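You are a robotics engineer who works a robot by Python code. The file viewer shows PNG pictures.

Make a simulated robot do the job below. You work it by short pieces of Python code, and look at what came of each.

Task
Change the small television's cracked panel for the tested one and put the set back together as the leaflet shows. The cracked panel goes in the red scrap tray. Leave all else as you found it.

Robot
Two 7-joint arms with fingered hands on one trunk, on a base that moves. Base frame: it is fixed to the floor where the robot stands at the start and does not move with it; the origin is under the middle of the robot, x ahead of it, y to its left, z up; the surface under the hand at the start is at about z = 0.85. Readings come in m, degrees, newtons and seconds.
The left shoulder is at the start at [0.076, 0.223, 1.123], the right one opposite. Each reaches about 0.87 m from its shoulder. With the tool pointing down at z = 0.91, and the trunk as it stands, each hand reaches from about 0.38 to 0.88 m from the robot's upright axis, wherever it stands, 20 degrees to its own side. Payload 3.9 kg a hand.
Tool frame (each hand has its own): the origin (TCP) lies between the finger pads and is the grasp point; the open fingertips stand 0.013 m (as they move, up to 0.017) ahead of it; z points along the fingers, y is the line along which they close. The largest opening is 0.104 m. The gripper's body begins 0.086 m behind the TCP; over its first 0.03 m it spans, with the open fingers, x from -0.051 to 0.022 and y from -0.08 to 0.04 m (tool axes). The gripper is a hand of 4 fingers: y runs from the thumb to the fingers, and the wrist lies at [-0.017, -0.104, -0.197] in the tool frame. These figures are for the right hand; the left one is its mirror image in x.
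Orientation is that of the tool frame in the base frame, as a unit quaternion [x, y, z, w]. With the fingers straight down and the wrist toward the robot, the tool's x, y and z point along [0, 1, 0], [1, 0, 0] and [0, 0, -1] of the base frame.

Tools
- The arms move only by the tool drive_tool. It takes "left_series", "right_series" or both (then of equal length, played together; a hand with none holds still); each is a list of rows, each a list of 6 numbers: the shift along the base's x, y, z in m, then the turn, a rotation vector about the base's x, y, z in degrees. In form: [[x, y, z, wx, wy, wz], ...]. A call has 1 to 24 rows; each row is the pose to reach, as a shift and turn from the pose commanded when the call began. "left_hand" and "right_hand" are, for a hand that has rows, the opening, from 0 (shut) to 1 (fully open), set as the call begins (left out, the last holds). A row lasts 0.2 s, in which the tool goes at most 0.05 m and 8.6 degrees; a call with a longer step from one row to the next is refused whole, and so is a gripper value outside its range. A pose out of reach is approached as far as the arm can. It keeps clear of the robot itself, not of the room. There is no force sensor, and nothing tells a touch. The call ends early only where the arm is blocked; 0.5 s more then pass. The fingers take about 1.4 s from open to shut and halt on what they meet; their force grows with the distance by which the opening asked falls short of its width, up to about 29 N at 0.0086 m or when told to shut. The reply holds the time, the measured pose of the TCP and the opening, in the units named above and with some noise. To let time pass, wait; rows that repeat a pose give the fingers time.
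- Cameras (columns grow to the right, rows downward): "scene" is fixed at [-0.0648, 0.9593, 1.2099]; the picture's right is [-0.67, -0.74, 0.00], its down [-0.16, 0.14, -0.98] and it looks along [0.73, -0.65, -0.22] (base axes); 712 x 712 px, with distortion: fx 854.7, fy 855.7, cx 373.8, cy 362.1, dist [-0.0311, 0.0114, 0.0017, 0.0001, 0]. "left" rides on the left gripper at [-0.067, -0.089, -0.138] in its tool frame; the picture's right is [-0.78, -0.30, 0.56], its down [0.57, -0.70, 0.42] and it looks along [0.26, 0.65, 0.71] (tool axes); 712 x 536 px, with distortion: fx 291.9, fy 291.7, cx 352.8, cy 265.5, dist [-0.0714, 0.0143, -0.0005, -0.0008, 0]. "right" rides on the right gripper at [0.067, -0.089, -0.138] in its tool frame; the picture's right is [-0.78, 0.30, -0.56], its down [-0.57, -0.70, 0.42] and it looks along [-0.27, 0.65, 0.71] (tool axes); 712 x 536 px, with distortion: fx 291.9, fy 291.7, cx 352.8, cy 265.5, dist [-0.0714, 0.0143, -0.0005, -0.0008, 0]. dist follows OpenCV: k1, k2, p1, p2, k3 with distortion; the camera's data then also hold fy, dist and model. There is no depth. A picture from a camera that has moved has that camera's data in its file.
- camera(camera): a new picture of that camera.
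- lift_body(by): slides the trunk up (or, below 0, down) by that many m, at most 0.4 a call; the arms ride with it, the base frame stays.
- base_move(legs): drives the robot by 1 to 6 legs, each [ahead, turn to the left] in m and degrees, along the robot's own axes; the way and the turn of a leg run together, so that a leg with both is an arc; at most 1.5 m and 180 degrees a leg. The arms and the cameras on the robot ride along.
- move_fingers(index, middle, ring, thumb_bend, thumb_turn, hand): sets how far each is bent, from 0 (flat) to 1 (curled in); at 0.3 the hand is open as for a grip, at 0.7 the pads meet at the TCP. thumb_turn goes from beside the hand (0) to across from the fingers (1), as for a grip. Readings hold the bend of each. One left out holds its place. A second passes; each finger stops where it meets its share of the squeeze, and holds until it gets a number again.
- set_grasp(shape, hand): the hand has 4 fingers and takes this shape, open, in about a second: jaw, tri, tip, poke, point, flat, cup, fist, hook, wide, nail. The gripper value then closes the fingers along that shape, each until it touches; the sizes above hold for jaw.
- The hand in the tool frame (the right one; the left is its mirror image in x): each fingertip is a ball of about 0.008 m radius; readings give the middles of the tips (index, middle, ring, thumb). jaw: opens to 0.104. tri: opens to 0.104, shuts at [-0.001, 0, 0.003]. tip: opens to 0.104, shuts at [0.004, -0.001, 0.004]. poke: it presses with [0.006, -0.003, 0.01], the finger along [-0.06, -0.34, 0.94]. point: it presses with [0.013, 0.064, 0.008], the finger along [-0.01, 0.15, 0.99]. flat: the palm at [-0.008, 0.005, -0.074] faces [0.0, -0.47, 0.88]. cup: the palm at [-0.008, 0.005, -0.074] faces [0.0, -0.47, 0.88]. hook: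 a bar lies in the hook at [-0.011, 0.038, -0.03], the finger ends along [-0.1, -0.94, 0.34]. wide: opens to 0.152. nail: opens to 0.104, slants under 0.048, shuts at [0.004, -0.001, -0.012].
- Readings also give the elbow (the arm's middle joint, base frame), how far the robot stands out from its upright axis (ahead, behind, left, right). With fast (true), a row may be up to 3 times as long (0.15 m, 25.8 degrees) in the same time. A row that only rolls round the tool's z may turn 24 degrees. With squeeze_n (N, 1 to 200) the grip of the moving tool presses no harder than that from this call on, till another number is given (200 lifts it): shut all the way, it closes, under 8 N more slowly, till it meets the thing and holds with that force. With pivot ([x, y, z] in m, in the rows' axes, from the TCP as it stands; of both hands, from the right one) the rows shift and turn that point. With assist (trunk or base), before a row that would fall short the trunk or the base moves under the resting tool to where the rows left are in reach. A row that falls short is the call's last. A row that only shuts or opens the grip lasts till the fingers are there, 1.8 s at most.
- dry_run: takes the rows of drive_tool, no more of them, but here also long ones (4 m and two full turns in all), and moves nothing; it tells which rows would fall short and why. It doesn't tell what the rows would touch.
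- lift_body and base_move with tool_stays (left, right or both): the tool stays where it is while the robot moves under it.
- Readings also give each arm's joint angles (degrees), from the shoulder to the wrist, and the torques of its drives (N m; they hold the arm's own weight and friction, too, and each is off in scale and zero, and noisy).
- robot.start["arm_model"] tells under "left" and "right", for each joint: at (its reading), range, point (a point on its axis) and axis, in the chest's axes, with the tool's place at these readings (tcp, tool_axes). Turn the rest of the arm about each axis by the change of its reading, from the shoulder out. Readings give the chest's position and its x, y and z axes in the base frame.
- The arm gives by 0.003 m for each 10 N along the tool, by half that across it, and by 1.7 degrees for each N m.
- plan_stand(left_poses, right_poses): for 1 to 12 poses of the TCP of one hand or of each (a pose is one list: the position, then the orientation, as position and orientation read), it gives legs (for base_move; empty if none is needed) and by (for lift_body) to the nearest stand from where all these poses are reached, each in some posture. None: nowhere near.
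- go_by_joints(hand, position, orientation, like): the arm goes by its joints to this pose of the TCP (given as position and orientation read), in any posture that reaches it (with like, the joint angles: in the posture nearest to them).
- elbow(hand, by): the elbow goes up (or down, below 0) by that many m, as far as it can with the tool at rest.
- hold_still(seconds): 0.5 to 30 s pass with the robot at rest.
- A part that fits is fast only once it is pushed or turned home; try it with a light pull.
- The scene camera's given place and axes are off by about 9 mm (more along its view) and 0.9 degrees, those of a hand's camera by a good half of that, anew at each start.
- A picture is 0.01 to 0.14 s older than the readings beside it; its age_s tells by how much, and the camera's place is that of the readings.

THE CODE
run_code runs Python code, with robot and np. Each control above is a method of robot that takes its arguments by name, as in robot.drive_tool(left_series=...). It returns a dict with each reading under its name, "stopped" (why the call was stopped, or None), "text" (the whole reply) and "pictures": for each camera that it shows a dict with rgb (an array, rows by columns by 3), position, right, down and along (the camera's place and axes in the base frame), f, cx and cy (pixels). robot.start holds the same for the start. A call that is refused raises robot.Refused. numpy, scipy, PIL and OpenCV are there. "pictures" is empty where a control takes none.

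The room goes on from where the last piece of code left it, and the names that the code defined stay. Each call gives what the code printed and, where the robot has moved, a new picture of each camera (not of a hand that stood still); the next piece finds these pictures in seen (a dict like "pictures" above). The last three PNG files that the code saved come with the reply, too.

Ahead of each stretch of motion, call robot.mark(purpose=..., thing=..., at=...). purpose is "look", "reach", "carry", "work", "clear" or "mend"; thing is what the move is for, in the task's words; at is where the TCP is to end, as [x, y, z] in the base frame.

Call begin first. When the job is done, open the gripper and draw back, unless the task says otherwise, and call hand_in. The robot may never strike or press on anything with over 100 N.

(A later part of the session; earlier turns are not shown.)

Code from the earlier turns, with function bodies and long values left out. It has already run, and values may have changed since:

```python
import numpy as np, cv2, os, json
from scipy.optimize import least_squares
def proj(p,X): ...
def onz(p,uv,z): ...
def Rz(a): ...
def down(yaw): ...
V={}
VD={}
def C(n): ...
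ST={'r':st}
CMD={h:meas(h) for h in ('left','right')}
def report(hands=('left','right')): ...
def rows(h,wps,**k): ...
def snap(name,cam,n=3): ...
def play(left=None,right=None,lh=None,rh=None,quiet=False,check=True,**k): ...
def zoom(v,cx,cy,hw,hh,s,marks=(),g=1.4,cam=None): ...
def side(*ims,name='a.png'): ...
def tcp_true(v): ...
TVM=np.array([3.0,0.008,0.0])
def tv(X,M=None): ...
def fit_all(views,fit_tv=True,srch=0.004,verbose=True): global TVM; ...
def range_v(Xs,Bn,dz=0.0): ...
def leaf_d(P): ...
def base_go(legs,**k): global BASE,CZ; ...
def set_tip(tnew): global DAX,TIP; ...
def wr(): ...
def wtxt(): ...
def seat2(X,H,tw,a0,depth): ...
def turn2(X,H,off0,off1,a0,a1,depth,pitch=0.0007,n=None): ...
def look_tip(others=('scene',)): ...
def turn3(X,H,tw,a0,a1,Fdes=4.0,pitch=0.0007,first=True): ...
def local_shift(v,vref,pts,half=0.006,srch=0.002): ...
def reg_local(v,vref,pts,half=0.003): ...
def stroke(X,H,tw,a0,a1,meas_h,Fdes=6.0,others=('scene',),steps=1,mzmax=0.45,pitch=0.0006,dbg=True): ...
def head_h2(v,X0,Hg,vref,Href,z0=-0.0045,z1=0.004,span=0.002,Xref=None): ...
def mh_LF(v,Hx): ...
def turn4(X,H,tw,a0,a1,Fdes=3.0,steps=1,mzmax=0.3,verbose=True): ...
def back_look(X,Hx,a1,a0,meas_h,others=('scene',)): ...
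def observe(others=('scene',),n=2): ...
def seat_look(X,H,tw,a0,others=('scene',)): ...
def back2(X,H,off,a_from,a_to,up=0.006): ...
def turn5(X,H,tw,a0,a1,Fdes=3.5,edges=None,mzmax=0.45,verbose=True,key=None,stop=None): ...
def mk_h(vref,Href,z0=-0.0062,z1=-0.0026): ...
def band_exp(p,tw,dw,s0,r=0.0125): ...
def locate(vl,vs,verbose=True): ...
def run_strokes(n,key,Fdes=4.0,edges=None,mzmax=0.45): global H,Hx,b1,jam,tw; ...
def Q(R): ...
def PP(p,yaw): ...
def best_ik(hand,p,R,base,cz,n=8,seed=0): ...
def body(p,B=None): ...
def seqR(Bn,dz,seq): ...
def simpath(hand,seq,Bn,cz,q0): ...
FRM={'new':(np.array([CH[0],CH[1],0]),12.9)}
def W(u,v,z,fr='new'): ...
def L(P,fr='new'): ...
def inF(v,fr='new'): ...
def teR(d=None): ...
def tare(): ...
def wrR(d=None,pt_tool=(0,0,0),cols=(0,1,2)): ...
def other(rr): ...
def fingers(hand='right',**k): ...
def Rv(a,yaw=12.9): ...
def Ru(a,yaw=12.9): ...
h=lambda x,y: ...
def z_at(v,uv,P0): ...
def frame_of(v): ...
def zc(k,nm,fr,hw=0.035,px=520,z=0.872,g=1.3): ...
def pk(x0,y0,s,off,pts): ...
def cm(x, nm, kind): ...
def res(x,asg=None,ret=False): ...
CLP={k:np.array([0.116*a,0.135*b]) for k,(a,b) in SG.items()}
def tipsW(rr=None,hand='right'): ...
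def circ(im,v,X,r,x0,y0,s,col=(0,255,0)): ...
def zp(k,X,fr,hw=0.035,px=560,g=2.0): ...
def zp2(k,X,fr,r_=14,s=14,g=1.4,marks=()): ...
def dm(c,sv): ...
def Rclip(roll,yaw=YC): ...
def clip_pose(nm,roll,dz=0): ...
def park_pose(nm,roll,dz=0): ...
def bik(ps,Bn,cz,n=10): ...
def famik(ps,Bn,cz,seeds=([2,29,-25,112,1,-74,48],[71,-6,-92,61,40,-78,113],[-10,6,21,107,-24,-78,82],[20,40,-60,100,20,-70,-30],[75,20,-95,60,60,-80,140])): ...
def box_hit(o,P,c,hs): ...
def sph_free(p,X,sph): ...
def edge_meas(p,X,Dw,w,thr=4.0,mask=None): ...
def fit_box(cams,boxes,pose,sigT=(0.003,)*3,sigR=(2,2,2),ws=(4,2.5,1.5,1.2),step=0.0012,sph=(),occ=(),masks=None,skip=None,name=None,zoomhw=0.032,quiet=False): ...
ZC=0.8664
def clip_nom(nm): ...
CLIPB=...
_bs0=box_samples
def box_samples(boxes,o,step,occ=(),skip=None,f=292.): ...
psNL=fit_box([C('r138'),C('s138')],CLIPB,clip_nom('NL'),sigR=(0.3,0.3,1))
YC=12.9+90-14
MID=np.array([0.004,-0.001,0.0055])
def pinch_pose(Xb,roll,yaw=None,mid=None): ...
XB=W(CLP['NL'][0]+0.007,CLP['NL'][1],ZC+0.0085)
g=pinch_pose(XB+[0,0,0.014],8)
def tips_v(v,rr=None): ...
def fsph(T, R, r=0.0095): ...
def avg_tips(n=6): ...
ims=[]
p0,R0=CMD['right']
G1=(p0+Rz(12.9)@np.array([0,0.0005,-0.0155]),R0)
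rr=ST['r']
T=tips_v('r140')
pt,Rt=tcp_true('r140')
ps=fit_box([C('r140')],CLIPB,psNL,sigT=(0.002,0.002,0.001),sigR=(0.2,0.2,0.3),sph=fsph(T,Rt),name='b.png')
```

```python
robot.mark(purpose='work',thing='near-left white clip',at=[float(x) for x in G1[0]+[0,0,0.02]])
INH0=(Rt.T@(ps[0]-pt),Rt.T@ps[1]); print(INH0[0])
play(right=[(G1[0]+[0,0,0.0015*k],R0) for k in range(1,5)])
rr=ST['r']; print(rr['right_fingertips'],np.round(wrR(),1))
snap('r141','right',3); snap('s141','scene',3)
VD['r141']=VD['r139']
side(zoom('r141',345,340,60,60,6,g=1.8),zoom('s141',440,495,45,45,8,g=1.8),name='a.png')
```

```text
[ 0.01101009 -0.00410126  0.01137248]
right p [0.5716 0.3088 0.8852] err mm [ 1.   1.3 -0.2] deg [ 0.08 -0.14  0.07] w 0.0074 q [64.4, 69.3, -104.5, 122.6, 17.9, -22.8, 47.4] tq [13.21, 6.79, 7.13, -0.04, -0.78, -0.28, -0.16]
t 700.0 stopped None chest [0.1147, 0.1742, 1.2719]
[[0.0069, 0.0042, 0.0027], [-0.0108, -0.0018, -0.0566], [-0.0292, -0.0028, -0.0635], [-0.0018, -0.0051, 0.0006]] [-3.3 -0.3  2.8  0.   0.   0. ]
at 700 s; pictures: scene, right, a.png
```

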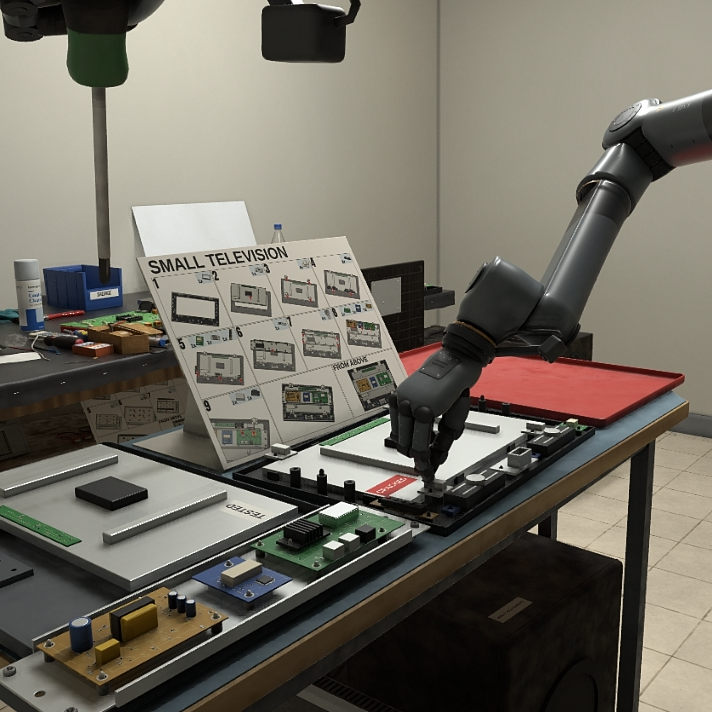

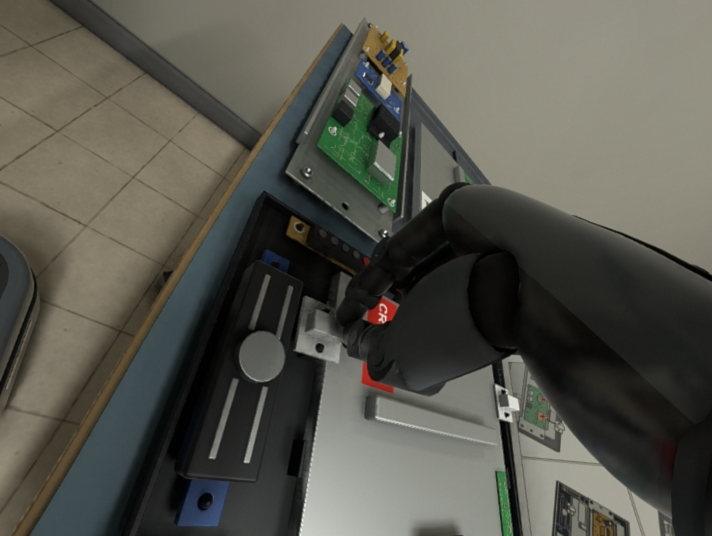

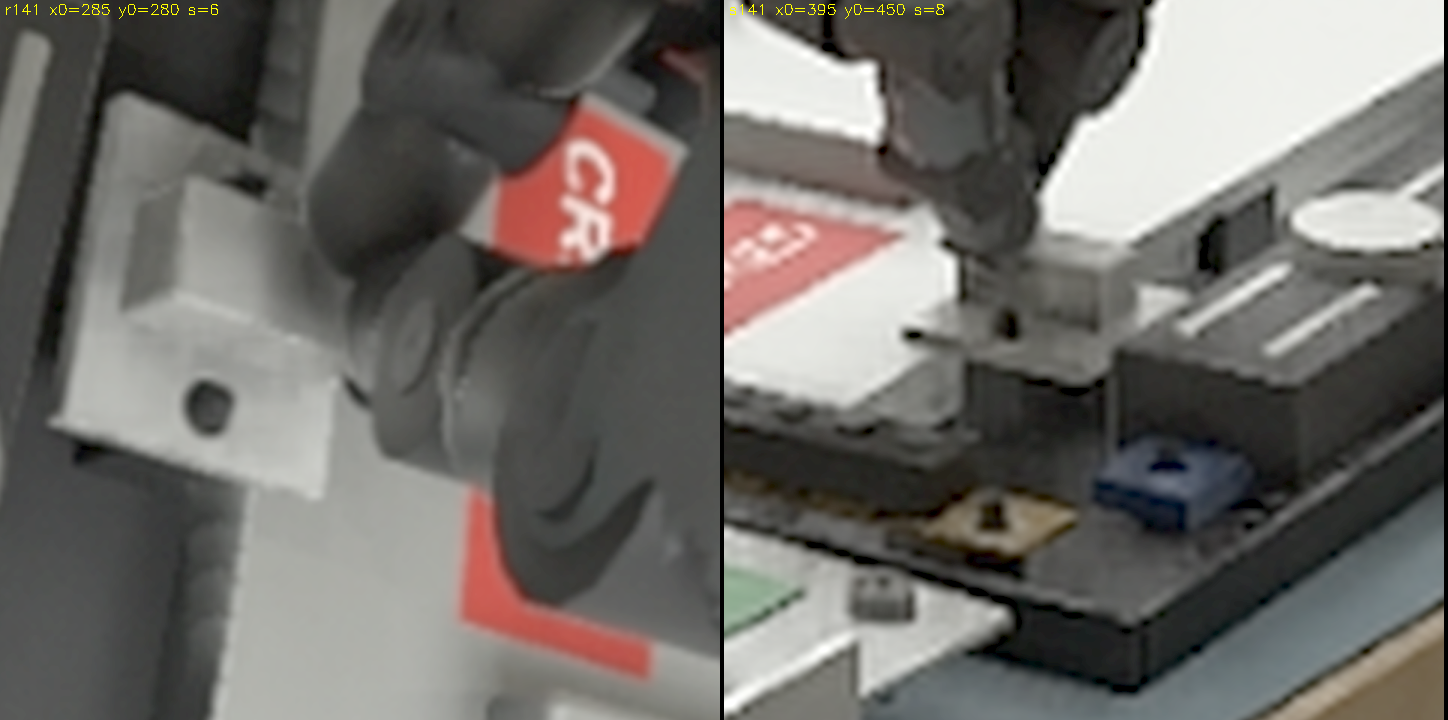

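```python
YC=12.9+90-11.5
def midw(w): return np.array([0.0045,-0.0017,0.0042])
OFFR=np.array([0.0005,0.0003,0.0])   # true place less the commanded one, hereabouts
XB=W(-0.119,0.135,0.8632)
G2=pinch_pose(XB-OFFR,8,mid=midw(0))
robot.mark(purpose='mend',thing='near-left white clip',at=[float(x) for x in G2[0]])
play(right=[(G2[0]+[0,0,0.019],G2[1])],rh=0.42)
rr=ST['r']; print(rr['right_fingertips'])
snap('r142','right',3); snap('s142','scene',3)
def clip_look(v,pose,sigT=(0.002,0.002,0.0007),name='b.png',vs=None,sigR=(0.2,0.2,0.4),like='r139'):
    if v not in VD: VD[v]=VD[like]
    T=tips_v(v); pt,Rt=tcp_true(v)
    ps=fit_box([C(v)]+([C(vs)] if vs else []),CLIPB,pose,sigT=sigT,sigR=sigR,sph=fsph(T,Rt),name=name)
    tt=((T-ps[0])@ps[1])[[0,3]]; print('tips in clip frame mm',np.round(tt*1e3,1).tolist()); return ps,tt
ps,tt=clip_look('r142',psNL)
side(zoom('r142',345,340,70,70,5,g=1.8),zoom('s142',440,485,45,45,8,g=1.8),name='a.png')
```

```text
right p [0.5608 0.3064 0.8864] err mm [-0.3  1.  -0.6] deg [0.13 0.14 0.1 ] w 0.0444 q [65.7, 69.6, -106.0, 123.8, 18.8, -22.0, 45.2] tq [12.06, 5.24, 7.33, 2.02, -0.89, 0.4, -0.04]
t 701.2 stopped None chest [0.1148, 0.1741, 1.2719]
[[0.0089, 0.0288, 0.0044], [-0.0113, -0.003, -0.0451], [-0.0294, -0.0069, -0.0537], [-0.0002, -0.0313, 0.0041]]
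d mm [-1.98 -1.57 -0.97] deg [0.06 0.04 1.91] sd [0.52 0.38 0.77 0.22 0.21 0.58] n/med [(177, 0.23)]
tips in clip frame mm [[0.1, 32.0, 14.5], [-4.6, -28.6, 14.4]]
at 701 s; pictures: scene, right, b.png, a.png
```

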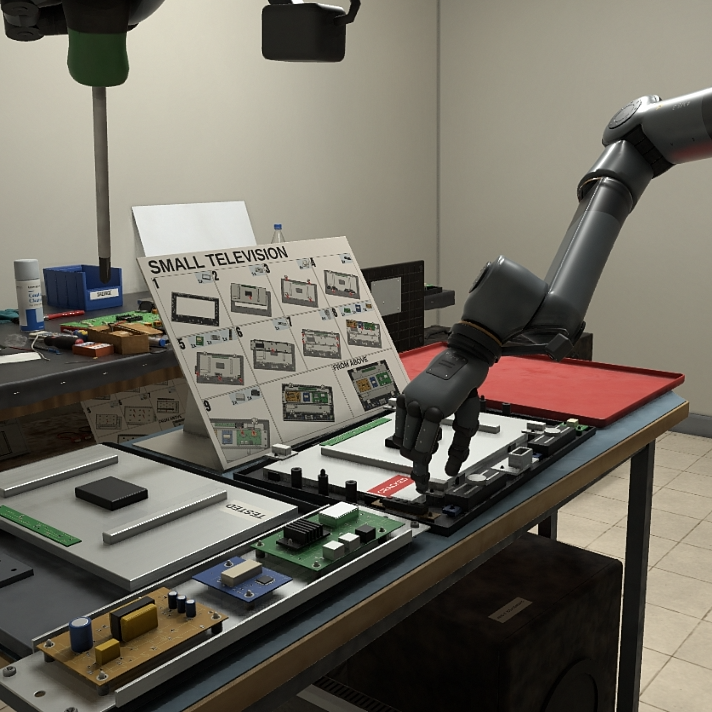

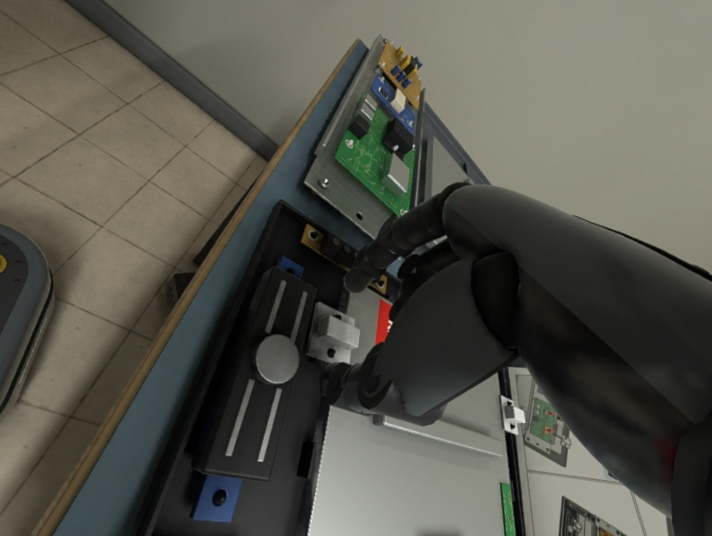

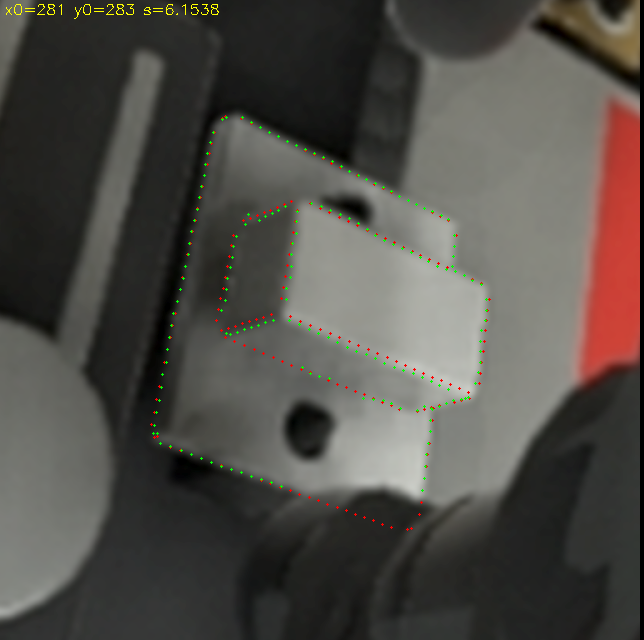

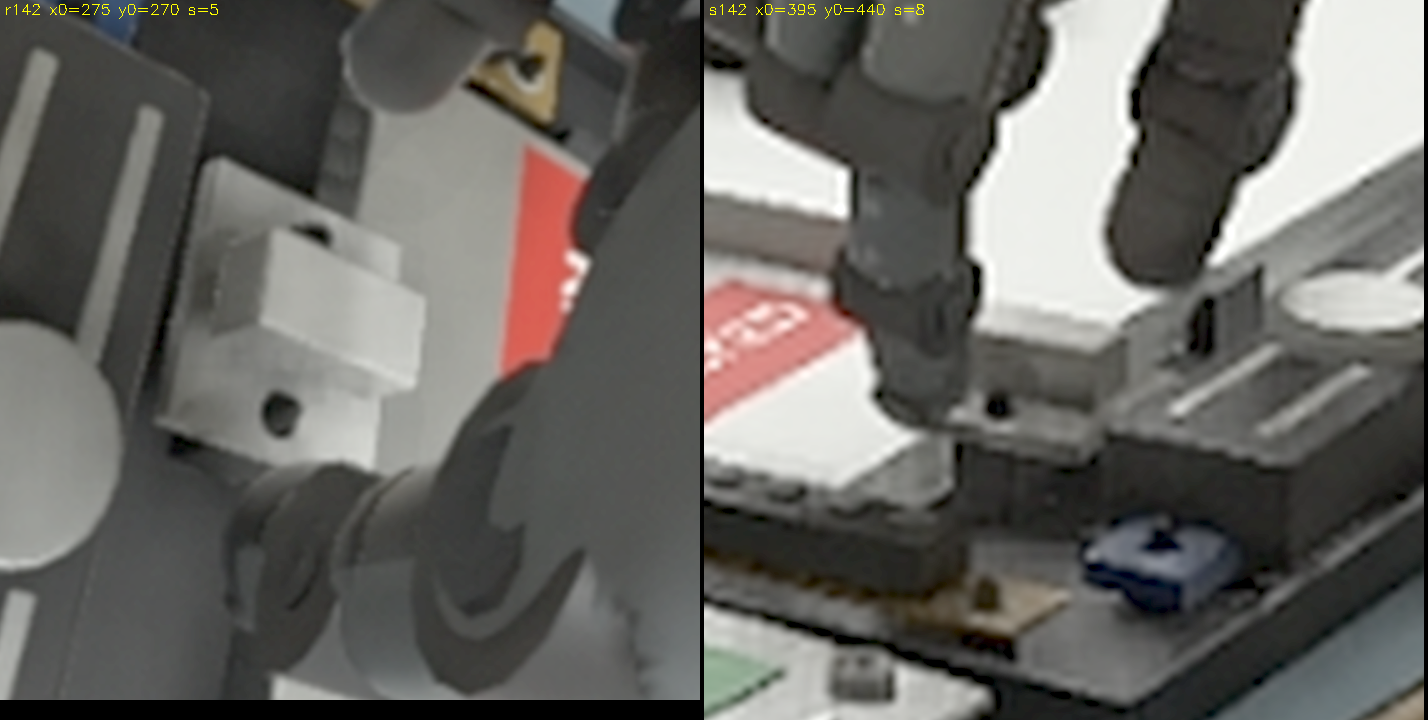

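```python
def shift_px(a,b,cx,cy,h=9,s=4):
    A=V[a]['gray'][cy-h:cy+h+1,cx-h:cx+h+1]; B=V[b]['gray'][cy-h-s:cy+h+s+1,cx-h-s:cx+h+s+1]
    r=cv2.matchTemplate(B,A,cv2.TM_CCOEFF_NORMED); j,i=np.unravel_index(r.argmax(),r.shape)
    if 0<i<2*s and 0<j<2*s:
        dx=0.5*(r[j,i-1]-r[j,i+1])/(r[j,i-1]-2*r[j,i]+r[j,i+1]); dy=0.5*(r[j-1,i]-r[j+1,i])/(r[j-1,i]-2*r[j,i]+r[j+1,i])
    else: dx=dy=0
    return round(i-s+dx,2),round(j-s+dy,2),round(float(r.max()),2)
for nm,(x_,y_) in dict(blue=(451,510),disc=(476,480),bracket=(519,458),sensor=(571,425),FLclip=(281,449),post=(322,478),corner=(447,529),leaflet=(220,370),chassis=(300,533)).items():
    print(nm,[shift_px('s138',b,x_,y_) for b in('s140','s141','s142')], shift_px('s124','s138',x_,y_))
side(*[zoom(v,437,489,22,18,10,g=1.6) for v in('s138','s140','s141','s142')],name='a.png')
side(*[zoom(v,c_[0],c_[1],36,36,6,g=1.6) for v,c_ in(('r139',(312,329)),('r140',(329,326)),('r141',(320,330)),('r142',(333,335)))],name='b.png')
```

```text
blue [(np.float64(0.03), np.float64(0.02), 0.98), (np.float64(-0.27), np.float64(0.07), 0.92), (np.float64(1.24), np.float64(0.1), 0.96)] (np.float64(0.09), np.float64(-0.0), 0.98)
disc [(np.float64(-0.11), np.float64(-0.01), 0.98), (np.float64(-0.25), np.float64(0.0), 0.97), (np.float64(1.15), np.float64(0.09), 0.99)] (np.float64(0.12), np.float64(0.03), 0.96)
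bracket [(np.float64(0.02), np.float64(0.02), 0.99), (np.float64(-0.04), np.float64(0.02), 0.98), (np.float64(0.89), np.float64(-0.02), 0.97)] (np.float64(-0.01), np.float64(0.01), 0.99)
sensor [(np.float64(0.01), np.float64(0.0), 1.0), (np.float64(-0.01), np.float64(0.02), 1.0), (np.float64(0.31), np.float64(-0.01), 0.97)] (np.float64(0.0), np.float64(-0.0), 1.0)
FLclip [(np.float64(-0.03), np.float64(-0.0), 1.0), (np.float64(-0.14), np.float64(0.0), 0.99), (np.float64(0.54), np.float64(0.19), 0.94)] (np.float64(-0.03), np.float64(0.0), 1.0)
post [(np.float64(0.0), np.float64(0.03), 1.0), (np.float64(-0.13), np.float64(0.07), 0.99), (np.float64(1.0), np.float64(0.24), 0.99)] (np.int64(0), np.int64(4), 0.7)
corner [(np.float64(-0.16), np.float64(-0.12), 0.94), (np.float64(-0.27), np.float64(-0.13), 0.89), (np.float64(1.44), np.float64(0.17), 0.97)] (np.float64(0.06), np.float64(0.01), 0.99)
leaflet [(np.float64(-0.01), np.float64(0.01), 1.0), (np.float64(-0.01), np.float64(0.01), 1.0), (np.float64(-0.01), np.float64(0.01), 1.0)] (np.float64(-0.01), np.float64(0.01), 1.0)
chassis [(np.float64(0.0), np.float64(0.01), 1.0), (np.float64(0.0), np.float64(0.01), 1.0), (np.float64(-0.0), np.float64(0.01), 1.0)] (np.int64(-4), np.int64(4), 0.03)
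at 701 s; pictures: a.png, b.png
```

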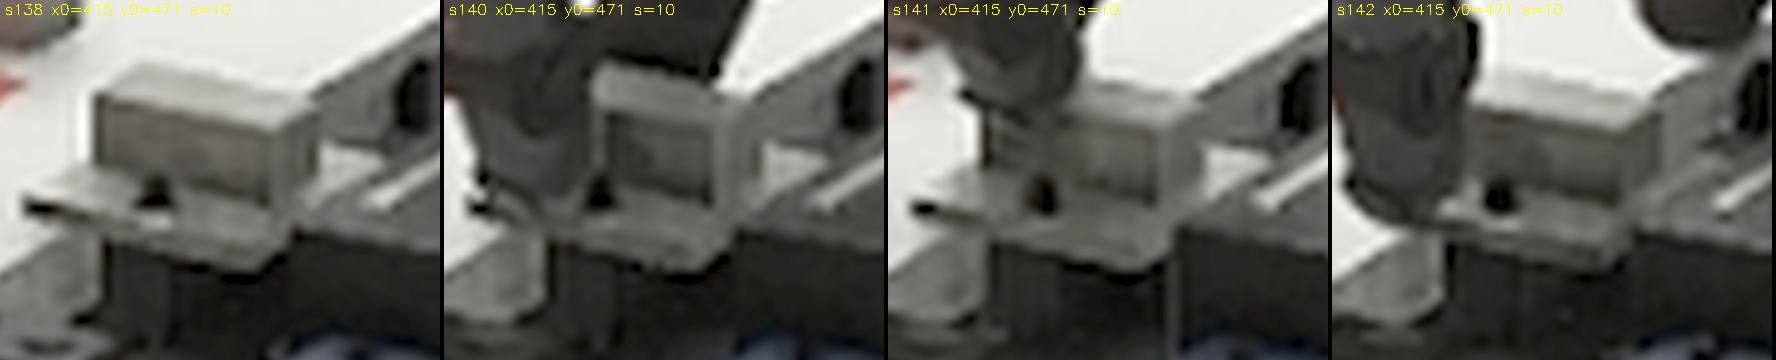

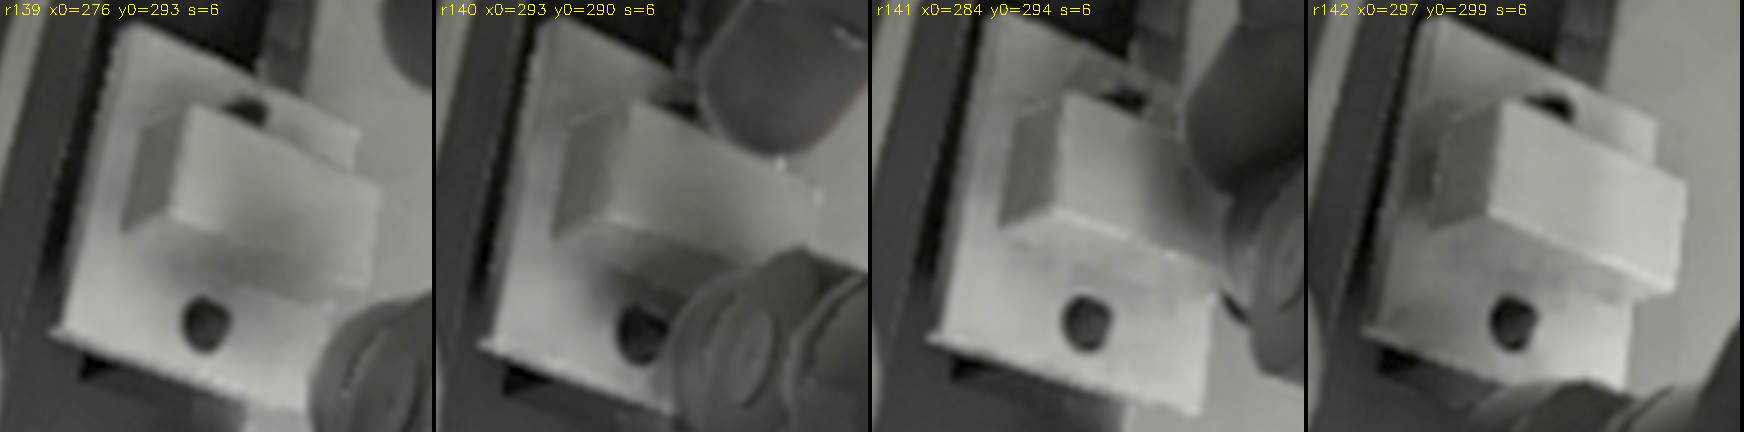

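```python
FRM['new0']=FRM['new']; TVM0=TVM.copy()
TP={k:(np.array(px),h_,L(onz(C('s138'),px,z_),'new0')) for k,px,h_,z_ in[('blue',(451,510),8,0.861),('disc',(476,480),10,0.874),('bracket',(519,458),11,0.875),('sensor',(571,425),9,0.865),('discR',(551,433),8,0.874),
 ('cNL',(447,531),8,0.855),('pM',(322,478),10,0.874),('pF',(295,474),9,0.874),('pN',(350,488),9,0.874),('cFL',(241,474),8,0.856),('pR',(505,408),7,0.874),('cNR',(590,431),7,0.855),('key',(430,518),7,0.860),('blue2',(534,456),6,0.861),('stripe',(462,491),8,0.873)]}
def tv_track(s,upd=True,skip=(),verbose=True):
    global TVM,YT
    cam=C('s138'); o0,a0=FRM['new0']; o,a=FRM['new']; A=[]
    for k,(px,h_,X) in TP.items():
        if k in skip: continue
        pr=proj(cam,W(*X)); sh=np.round(pr-px).astype(int); 
        Ta=V['s138']['gray'][px[1]-h_:px[1]+h_+1,px[0]-h_:px[0]+h_+1]; s_=5; cx,cy=px+sh
        B=V[s]['gray'][cy-h_-s_:cy+h_+s_+1,cx-h_-s_:cx+h_+s_+1]
        f=lambda im: cv2.GaussianBlur(np.sqrt(im+2),(0,0),0.6)
        r=cv2.matchTemplate(f(B),f(Ta),cv2.TM_CCOEFF_NORMED); j,i=np.unravel_index(r.argmax(),r.shape)
        if r.max()<0.9 or not(0<i<2*s_ and 0<j<2*s_): continue
        M=np.float32([[1,0,i],[0,1,j]])
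        try: cc,M=cv2.findTransformECC(f(Ta),f(B),M,cv2.MOTION_TRANSLATION,(3,50,1e-5),None,1)
        except cv2.error: continue
        A.append((k,X,px+sh+M[:,2]-s_,cc))
    fr=lambda x:(o0+[x[0],x[1],0],a0+x[2])
    res=lambda x: np.concatenate([(proj(cam,W(*X,fr(x)))-uv)/(0.05+3*(1-cc)) for k,X,uv,cc in A])
    x=least_squares(res,np.r_[(o-o0)[:2],a-a0],loss='soft_l1',x_scale=[0.001,0.001,0.3]).x
    e=np.array([np.linalg.norm(proj(cam,W(*X,fr(x)))-uv) for k,X,uv,cc in A])
    if verbose: print('set moved mm',np.round((np.r_[x[:2],0]@Rz(a0))[:2]*1e3,2),'deg %.3f'%x[2],'n',len(A),'med %.2f max %.2f'%(np.median(e),e.max()))
    if upd:
        FRM['new']=fr(x); YT=FRM['new'][1]
        TVM=least_squares(lambda M: np.r_[tv(W(0,0.2,0,'old'),M)-W(0,0.2,0),tv(W(0,-0.2,0,'old'),M)-W(0,-0.2,0)],TVM,x_scale=[0.3,0.001,0.001]).x
    return x
for s in('s137','s139','s140','s141','s142'): tv_track(s)
def clip_nom(nm): return (W(*(CLP[nm]+[0.0003,0.0001]),ZC+0.0003),Rz(YT))
print(L(clip_nom('NL')[0],'new0'),TVM)
ps=fit_box([C('s142')],CLIPB,clip_nom('NL'),sigT=(0.001,0.001,0.001),sigR=(2,2,2),sph=fsph(tips_v('r142'),tcp_true('r142')[1]),occ=[(np.array([-0.036,-0.03,-0.004]),np.array([0.014,0.05,0.0092]))],name='a.png')
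ps,tt=clip_look('r142',clip_nom('NL'),sigR=(1,1,2))
```

```text
set moved mm [ 0.02 -0.02] deg -0.009 n 12 med 0.08 max 0.22
set moved mm [-0.   -0.03] deg -0.002 n 15 med 0.06 max 0.51
set moved mm [-0.   -0.03] deg 0.002 n 15 med 0.06 max 0.83
set moved mm [0.09 0.12] deg -0.039 n 14 med 0.09 max 0.60
set moved mm [-0.91  0.03] deg 0.164 n 15 med 0.09 max 0.22
[-0.11699868  0.13479937  0.8667    ] [ 2.78616354  0.00879662 -0.00326907]
d mm [0.29 0.09 0.14] deg [-0.64  0.31  2.43] sd [0.63 0.86 0.42 1.17 1.32 2.99] n/med [(108, 0.16)]
d mm [-0.6  -1.24 -1.01] deg [0.96 0.96 2.32] sd [0.77 0.6  1.12 0.73 0.93 0.74] n/med [(179, 0.25)]
tips in clip frame mm [[0.4, 32.3, 14.1], [-5.2, -28.3, 14.9]]
at 701 s; pictures: a.png, b.png
```

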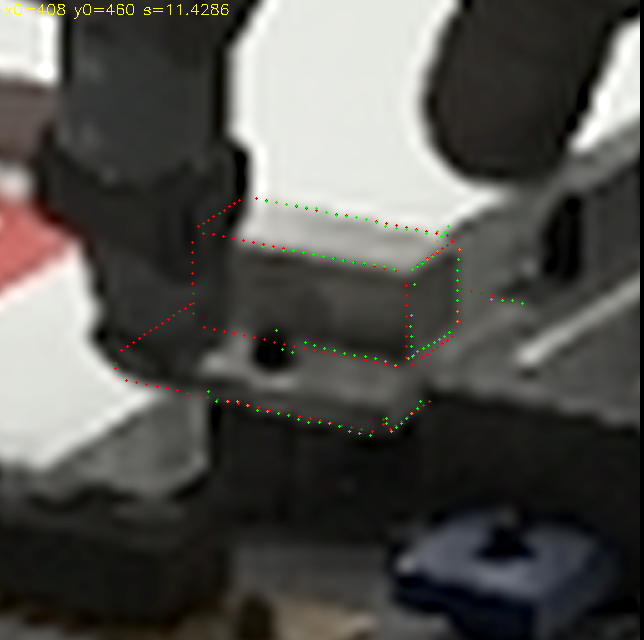

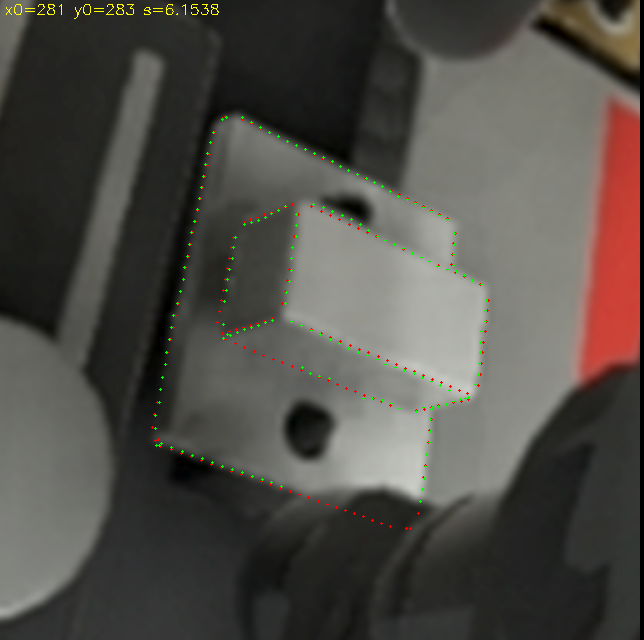

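```python
def tips_of(v,tp): pt,Rt=tcp_true(v); return np.array([pt+Rt@np.array(t) for t in tp]),Rt
TPS={'r139':[[0.0086,0.0168,0.0043]]*3+[[-0.0002,-0.0202,0.003]],'r140':[[0.0078,0.0116,0.0038]]*3+[[-0.0013,-0.0145,0.0034]],'r141':[[0.0069,0.0042,0.0027]]*3+[[-0.0018,-0.0051,0.0006]]}
nom0=(W(-0.1157,0.1351,0.8667,'new0'),Rz(12.9)); spk=[(np.array([-0.036,-0.03,-0.004]),np.array([0.014,0.05,0.0092]))]
for v in('r139','r140','r141'):
    T,Rt=tips_of(v,TPS[v]); print(v)
    fit_box([C(v)],CLIPB,nom0,sigT=(0.002,0.002,0.0007),sigR=(3,3,3),sph=fsph(T,Rt),name='a.png' if v=='r141' else None)
    fit_box([C('s'+v[1:])],CLIPB,nom0,sigT=(0.001,0.001,0.001),sigR=(3,3,3),sph=fsph(T,Rt),occ=spk)
```

```text
r139
d mm [ 0.62  0.2  -0.42] deg [0.44 0.22 0.15] sd [0.43 0.32 0.71 0.9  0.93 0.63] n/med [(175, 0.22)]
d mm [ 0.09 -0.03  0.09] deg [-0.62  0.58 -0.41] sd [0.54 0.82 0.38 0.97 0.98 1.85] n/med [(152, 0.15)]
r140
d mm [-1.22 -1.41 -0.43] deg [-0.46  0.56  0.01] sd [0.44 0.36 0.7  0.81 1.81 0.87] n/med [(125, 0.18)]
d mm [0.29 0.07 0.23] deg [-1.23 -0.23 -0.21] sd [0.62 0.86 0.43 1.19 1.45 1.94] n/med [(108, 0.16)]
r141
d mm [ 0.46  0.67 -0.36] deg [-0.18  1.16  1.99] sd [0.4  0.31 0.63 0.71 1.11 0.79] n/med [(151, 0.16)]
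d mm [0.16 0.03 0.08] deg [-0.59  0.76  0.  ] sd [0.57 0.83 0.4  1.12 1.05 1.9 ] n/med [(123, 0.18)]
at 701 s; pictures: a.png
```

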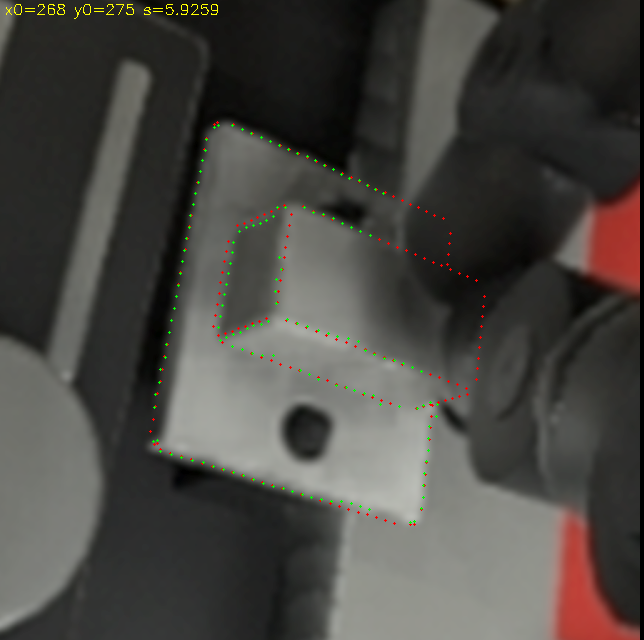

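```python
MID=np.array([0.0038,-0.0015,0.0036]); YC=YT+90-16.5
def ballmid(pose): return pose[0]+pose[1]@MID
cur=CMD['right'][0]+CMD['right'][1]@np.array([0.0044,-0.0013,0.0042])
Xb=cur+Rz(YT)@np.array([0.0097,-0.0016,-0.0072]); print(L(Xb)-np.r_[CLP['NL'],ZC])
G3=pinch_pose(Xb,8); R0=G3[1]
robot.mark(purpose='mend',thing='near-left white clip',at=[float(x) for x in G3[0]])
play(right=[(G3[0]+[0,0,0.007]-Rz(YT)@np.array([0.004,0,0]),Rclip(8,YC+2)),(G3[0]+[0,0,0.006],R0),(G3[0]+[0,0,0.004],R0),(G3[0]+[0,0,0.002],R0),(G3[0],R0)],rh=0.18)
snap('r143','right',2); ps,tt=clip_look('r143',ps,sigR=(1,1,2))
play(right=[G3],rh=0.0,squeeze_n=5)
print(ST['r']['right_fingertips'])
snap('r144','right',3); snap('s144','scene',3); ps,tt=clip_look('r144',ps,sigR=(1,1,2)); tv_track('s144')
side(zoom('r144',345,340,60,60,6,g=1.8),zoom('s144',436,480,30,30,12,g=1.8),name='a.png')
```

```text
[ 0.00762147 -0.00110133  0.00862474]
right p [0.5702 0.3078 0.881 ] err mm [-0.3  1.8  1.8] deg [ 0.14 -0.07  0.23] w 0.0185 q [61.5, 69.0, -102.3, 122.3, 15.7, -24.4, 49.4] tq [11.49, 5.43, 6.09, 1.21, -0.41, -0.12, -0.08]
t 702.7 stopped None chest [0.1146, 0.1741, 1.272]
d mm [0.57 1.75 0.2 ] deg [-0.3  -0.25 -0.67] sd [0.38 0.24 0.54 0.65 0.96 0.68] n/med [(143, 0.14)]
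tips in clip frame mm [[9.0, 19.4, 10.3], [6.7, -14.4, 12.4]]
right p [0.5698 0.3086 0.8802] err mm [-0.7  2.6  1. ] deg [ 0.14 -0.07  0.23] w 0.0129 q [61.1, 69.0, -102.2, 122.2, 15.4, -24.4, 49.5] tq [11.26, 6.71, 5.49, 1.76, -0.65, 0.08, -0.04]
t 703.6 stopped None chest [0.1151, 0.1746, 1.2719]
[[0.0076, 0.0131, 0.0048], [-0.0107, -0.003, -0.0464], [-0.0302, -0.0074, -0.0552], [-0.0001, -0.0163, 0.0028]]
d mm [-0.21 -0.64  0.15] deg [-0.19 -0.11 -0.  ] sd [0.37 0.25 0.56 0.69 0.89 0.79] n/med [(131, 0.16)]
tips in clip frame mm [[8.5, 16.0, 7.6], [6.5, -14.3, 9.8]]
set moved mm [-0.9   0.02] deg 0.165 n 15 med 0.09 max 0.90
at 704 s; pictures: scene, right, b.png, a.png
```

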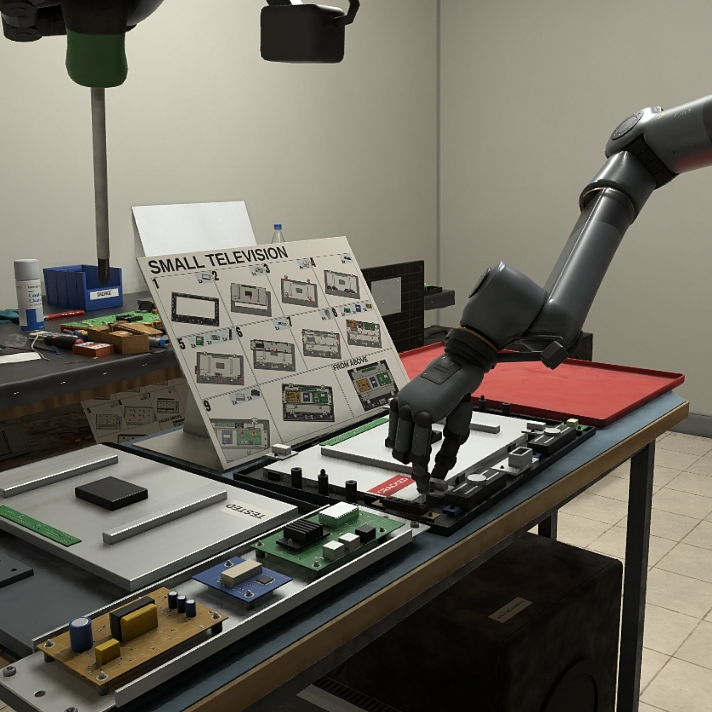

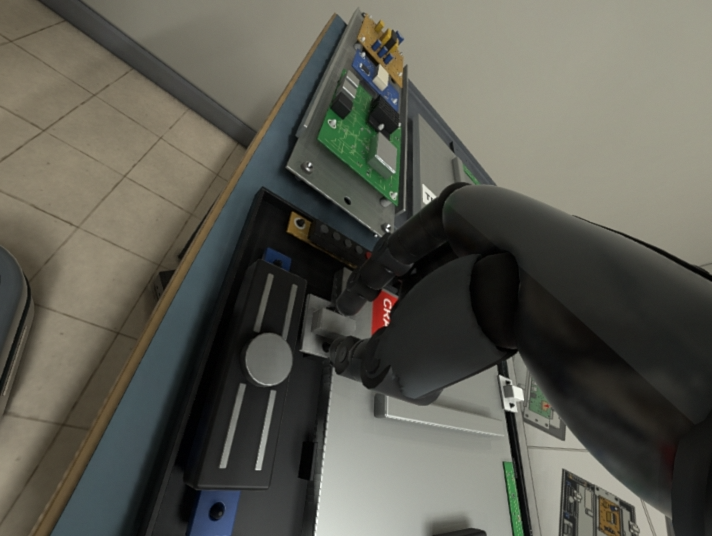

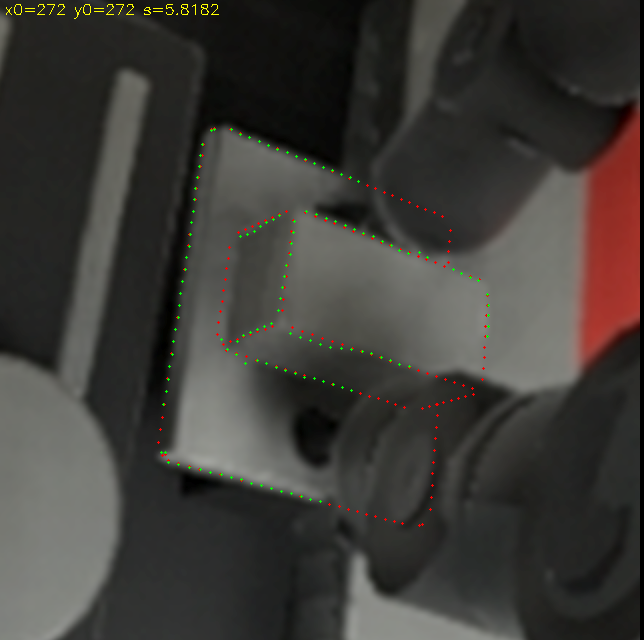

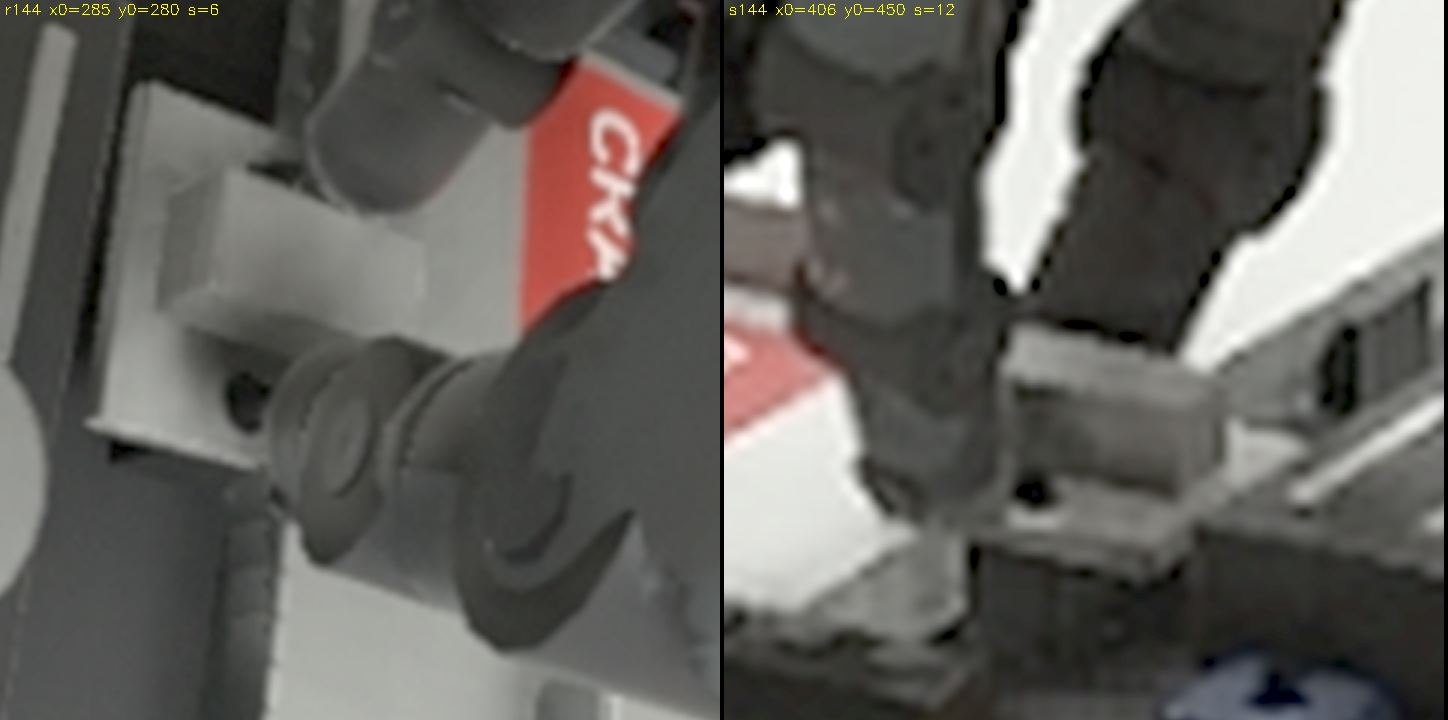

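```python
rr=other(robot.hold_still(seconds=1.0)); report(['right']); print(rr['right_fingertips'],np.round(wrR(),1))
snap('r145','right',3); ps,tt=clip_look('r145',ps,sigR=(1,1,2))
```

```text
right p [0.5698 0.3083 0.88  ] err mm [-0.7  2.3  0.8] deg [0.15 0.05 0.23] w 0.0147 q [61.0, 69.0, -102.2, 122.2, 15.3, -24.3, 49.5] tq [10.64, 6.4, 6.44, 1.38, -0.58, -0.02, -0.09]
t 704.6 stopped None chest [0.115, 0.1746, 1.2719]
[[0.0076, 0.0131, 0.0045], [-0.0108, -0.0035, -0.0546], [-0.0295, -0.0059, -0.0621], [0.0003, -0.0161, 0.0018]] [-0.6  1.   3.3  0.   0.   0. ]
d mm [0.09 0.15 0.08] deg [-0.27  0.08 -0.03] sd [0.37 0.26 0.54 0.66 0.91 0.77] n/med [(129, 0.17)]
tips in clip frame mm [[8.4, 15.5, 7.7], [6.0, -14.5, 10.3]]
at 705 s; pictures: scene, b.png
```

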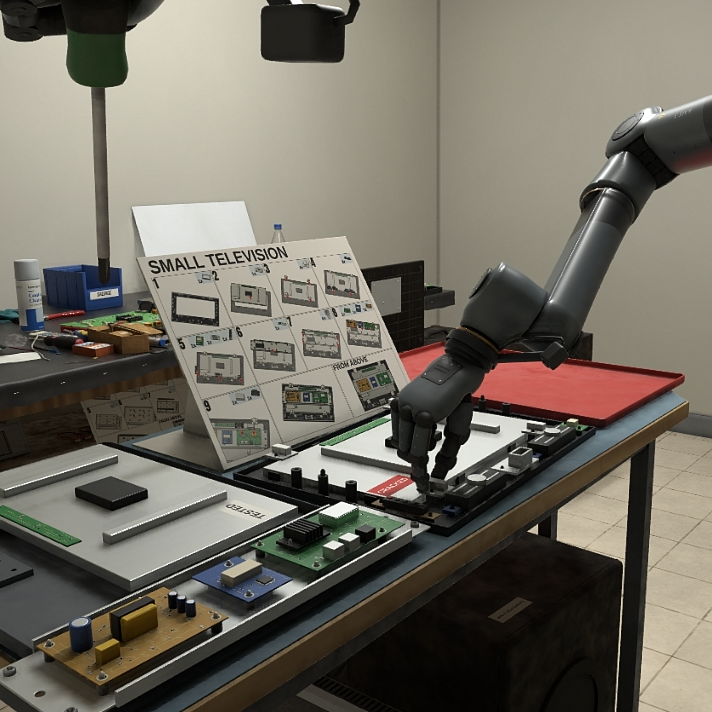

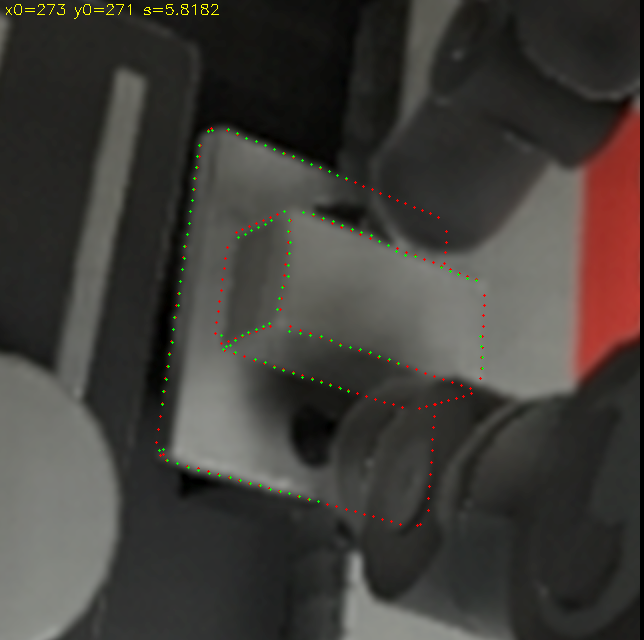

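```python
def Rclip(roll,yaw=None,pitch=3.5): return Ru(pitch,YT)@Rv(-roll,YT)@down(YC if yaw is None else yaw)
Xb2=Xb+Rz(YT)@np.array([0.0,-0.0018,-0.0002]); G4=pinch_pose(Xb2,8,yaw=YC-2)
play(right=[G4,G4,G4]); rr=ST['r']; print(rr['right_fingertips'],np.round(wrR(),1))
snap('r146','right',3); snap('s146','scene',3); ps,tt=clip_look('r146',ps,sigR=(1,1,2))
side(zoom('r146',345,340,60,60,6,g=1.8),zoom('s146',436,480,30,30,12,g=1.8),name='a.png')
```

```text
right p [0.57   0.3034 0.8792] err mm [-1.  -0.4  0.2] deg [ 0.09 -0.02 -0.18] w 0.0148 q [53.9, 70.7, -96.8, 121.8, 8.8, -21.9, 53.8] tq [10.96, 5.85, 6.91, 0.73, -0.72, 0.06, -0.07]
t 705.6 stopped None chest [0.1148, 0.1745, 1.2719]
[[0.0072, 0.012, 0.0042], [-0.011, -0.0021, -0.0553], [-0.0299, -0.0063, -0.0621], [-0.0003, -0.0153, 0.0014]] [-2.7 -4.7  7.2  0.   0.   0. ]
d mm [ 0.66 -0.83  0.66] deg [ 0.19  0.34 -4.74] sd [0.61 0.48 0.94 0.65 1.01 0.88] n/med [(122, 0.15)]
tips in clip frame mm [[7.0, 13.0, 9.6], [6.6, -15.4, 10.5]]
at 706 s; pictures: scene, right, b.png, a.png
```

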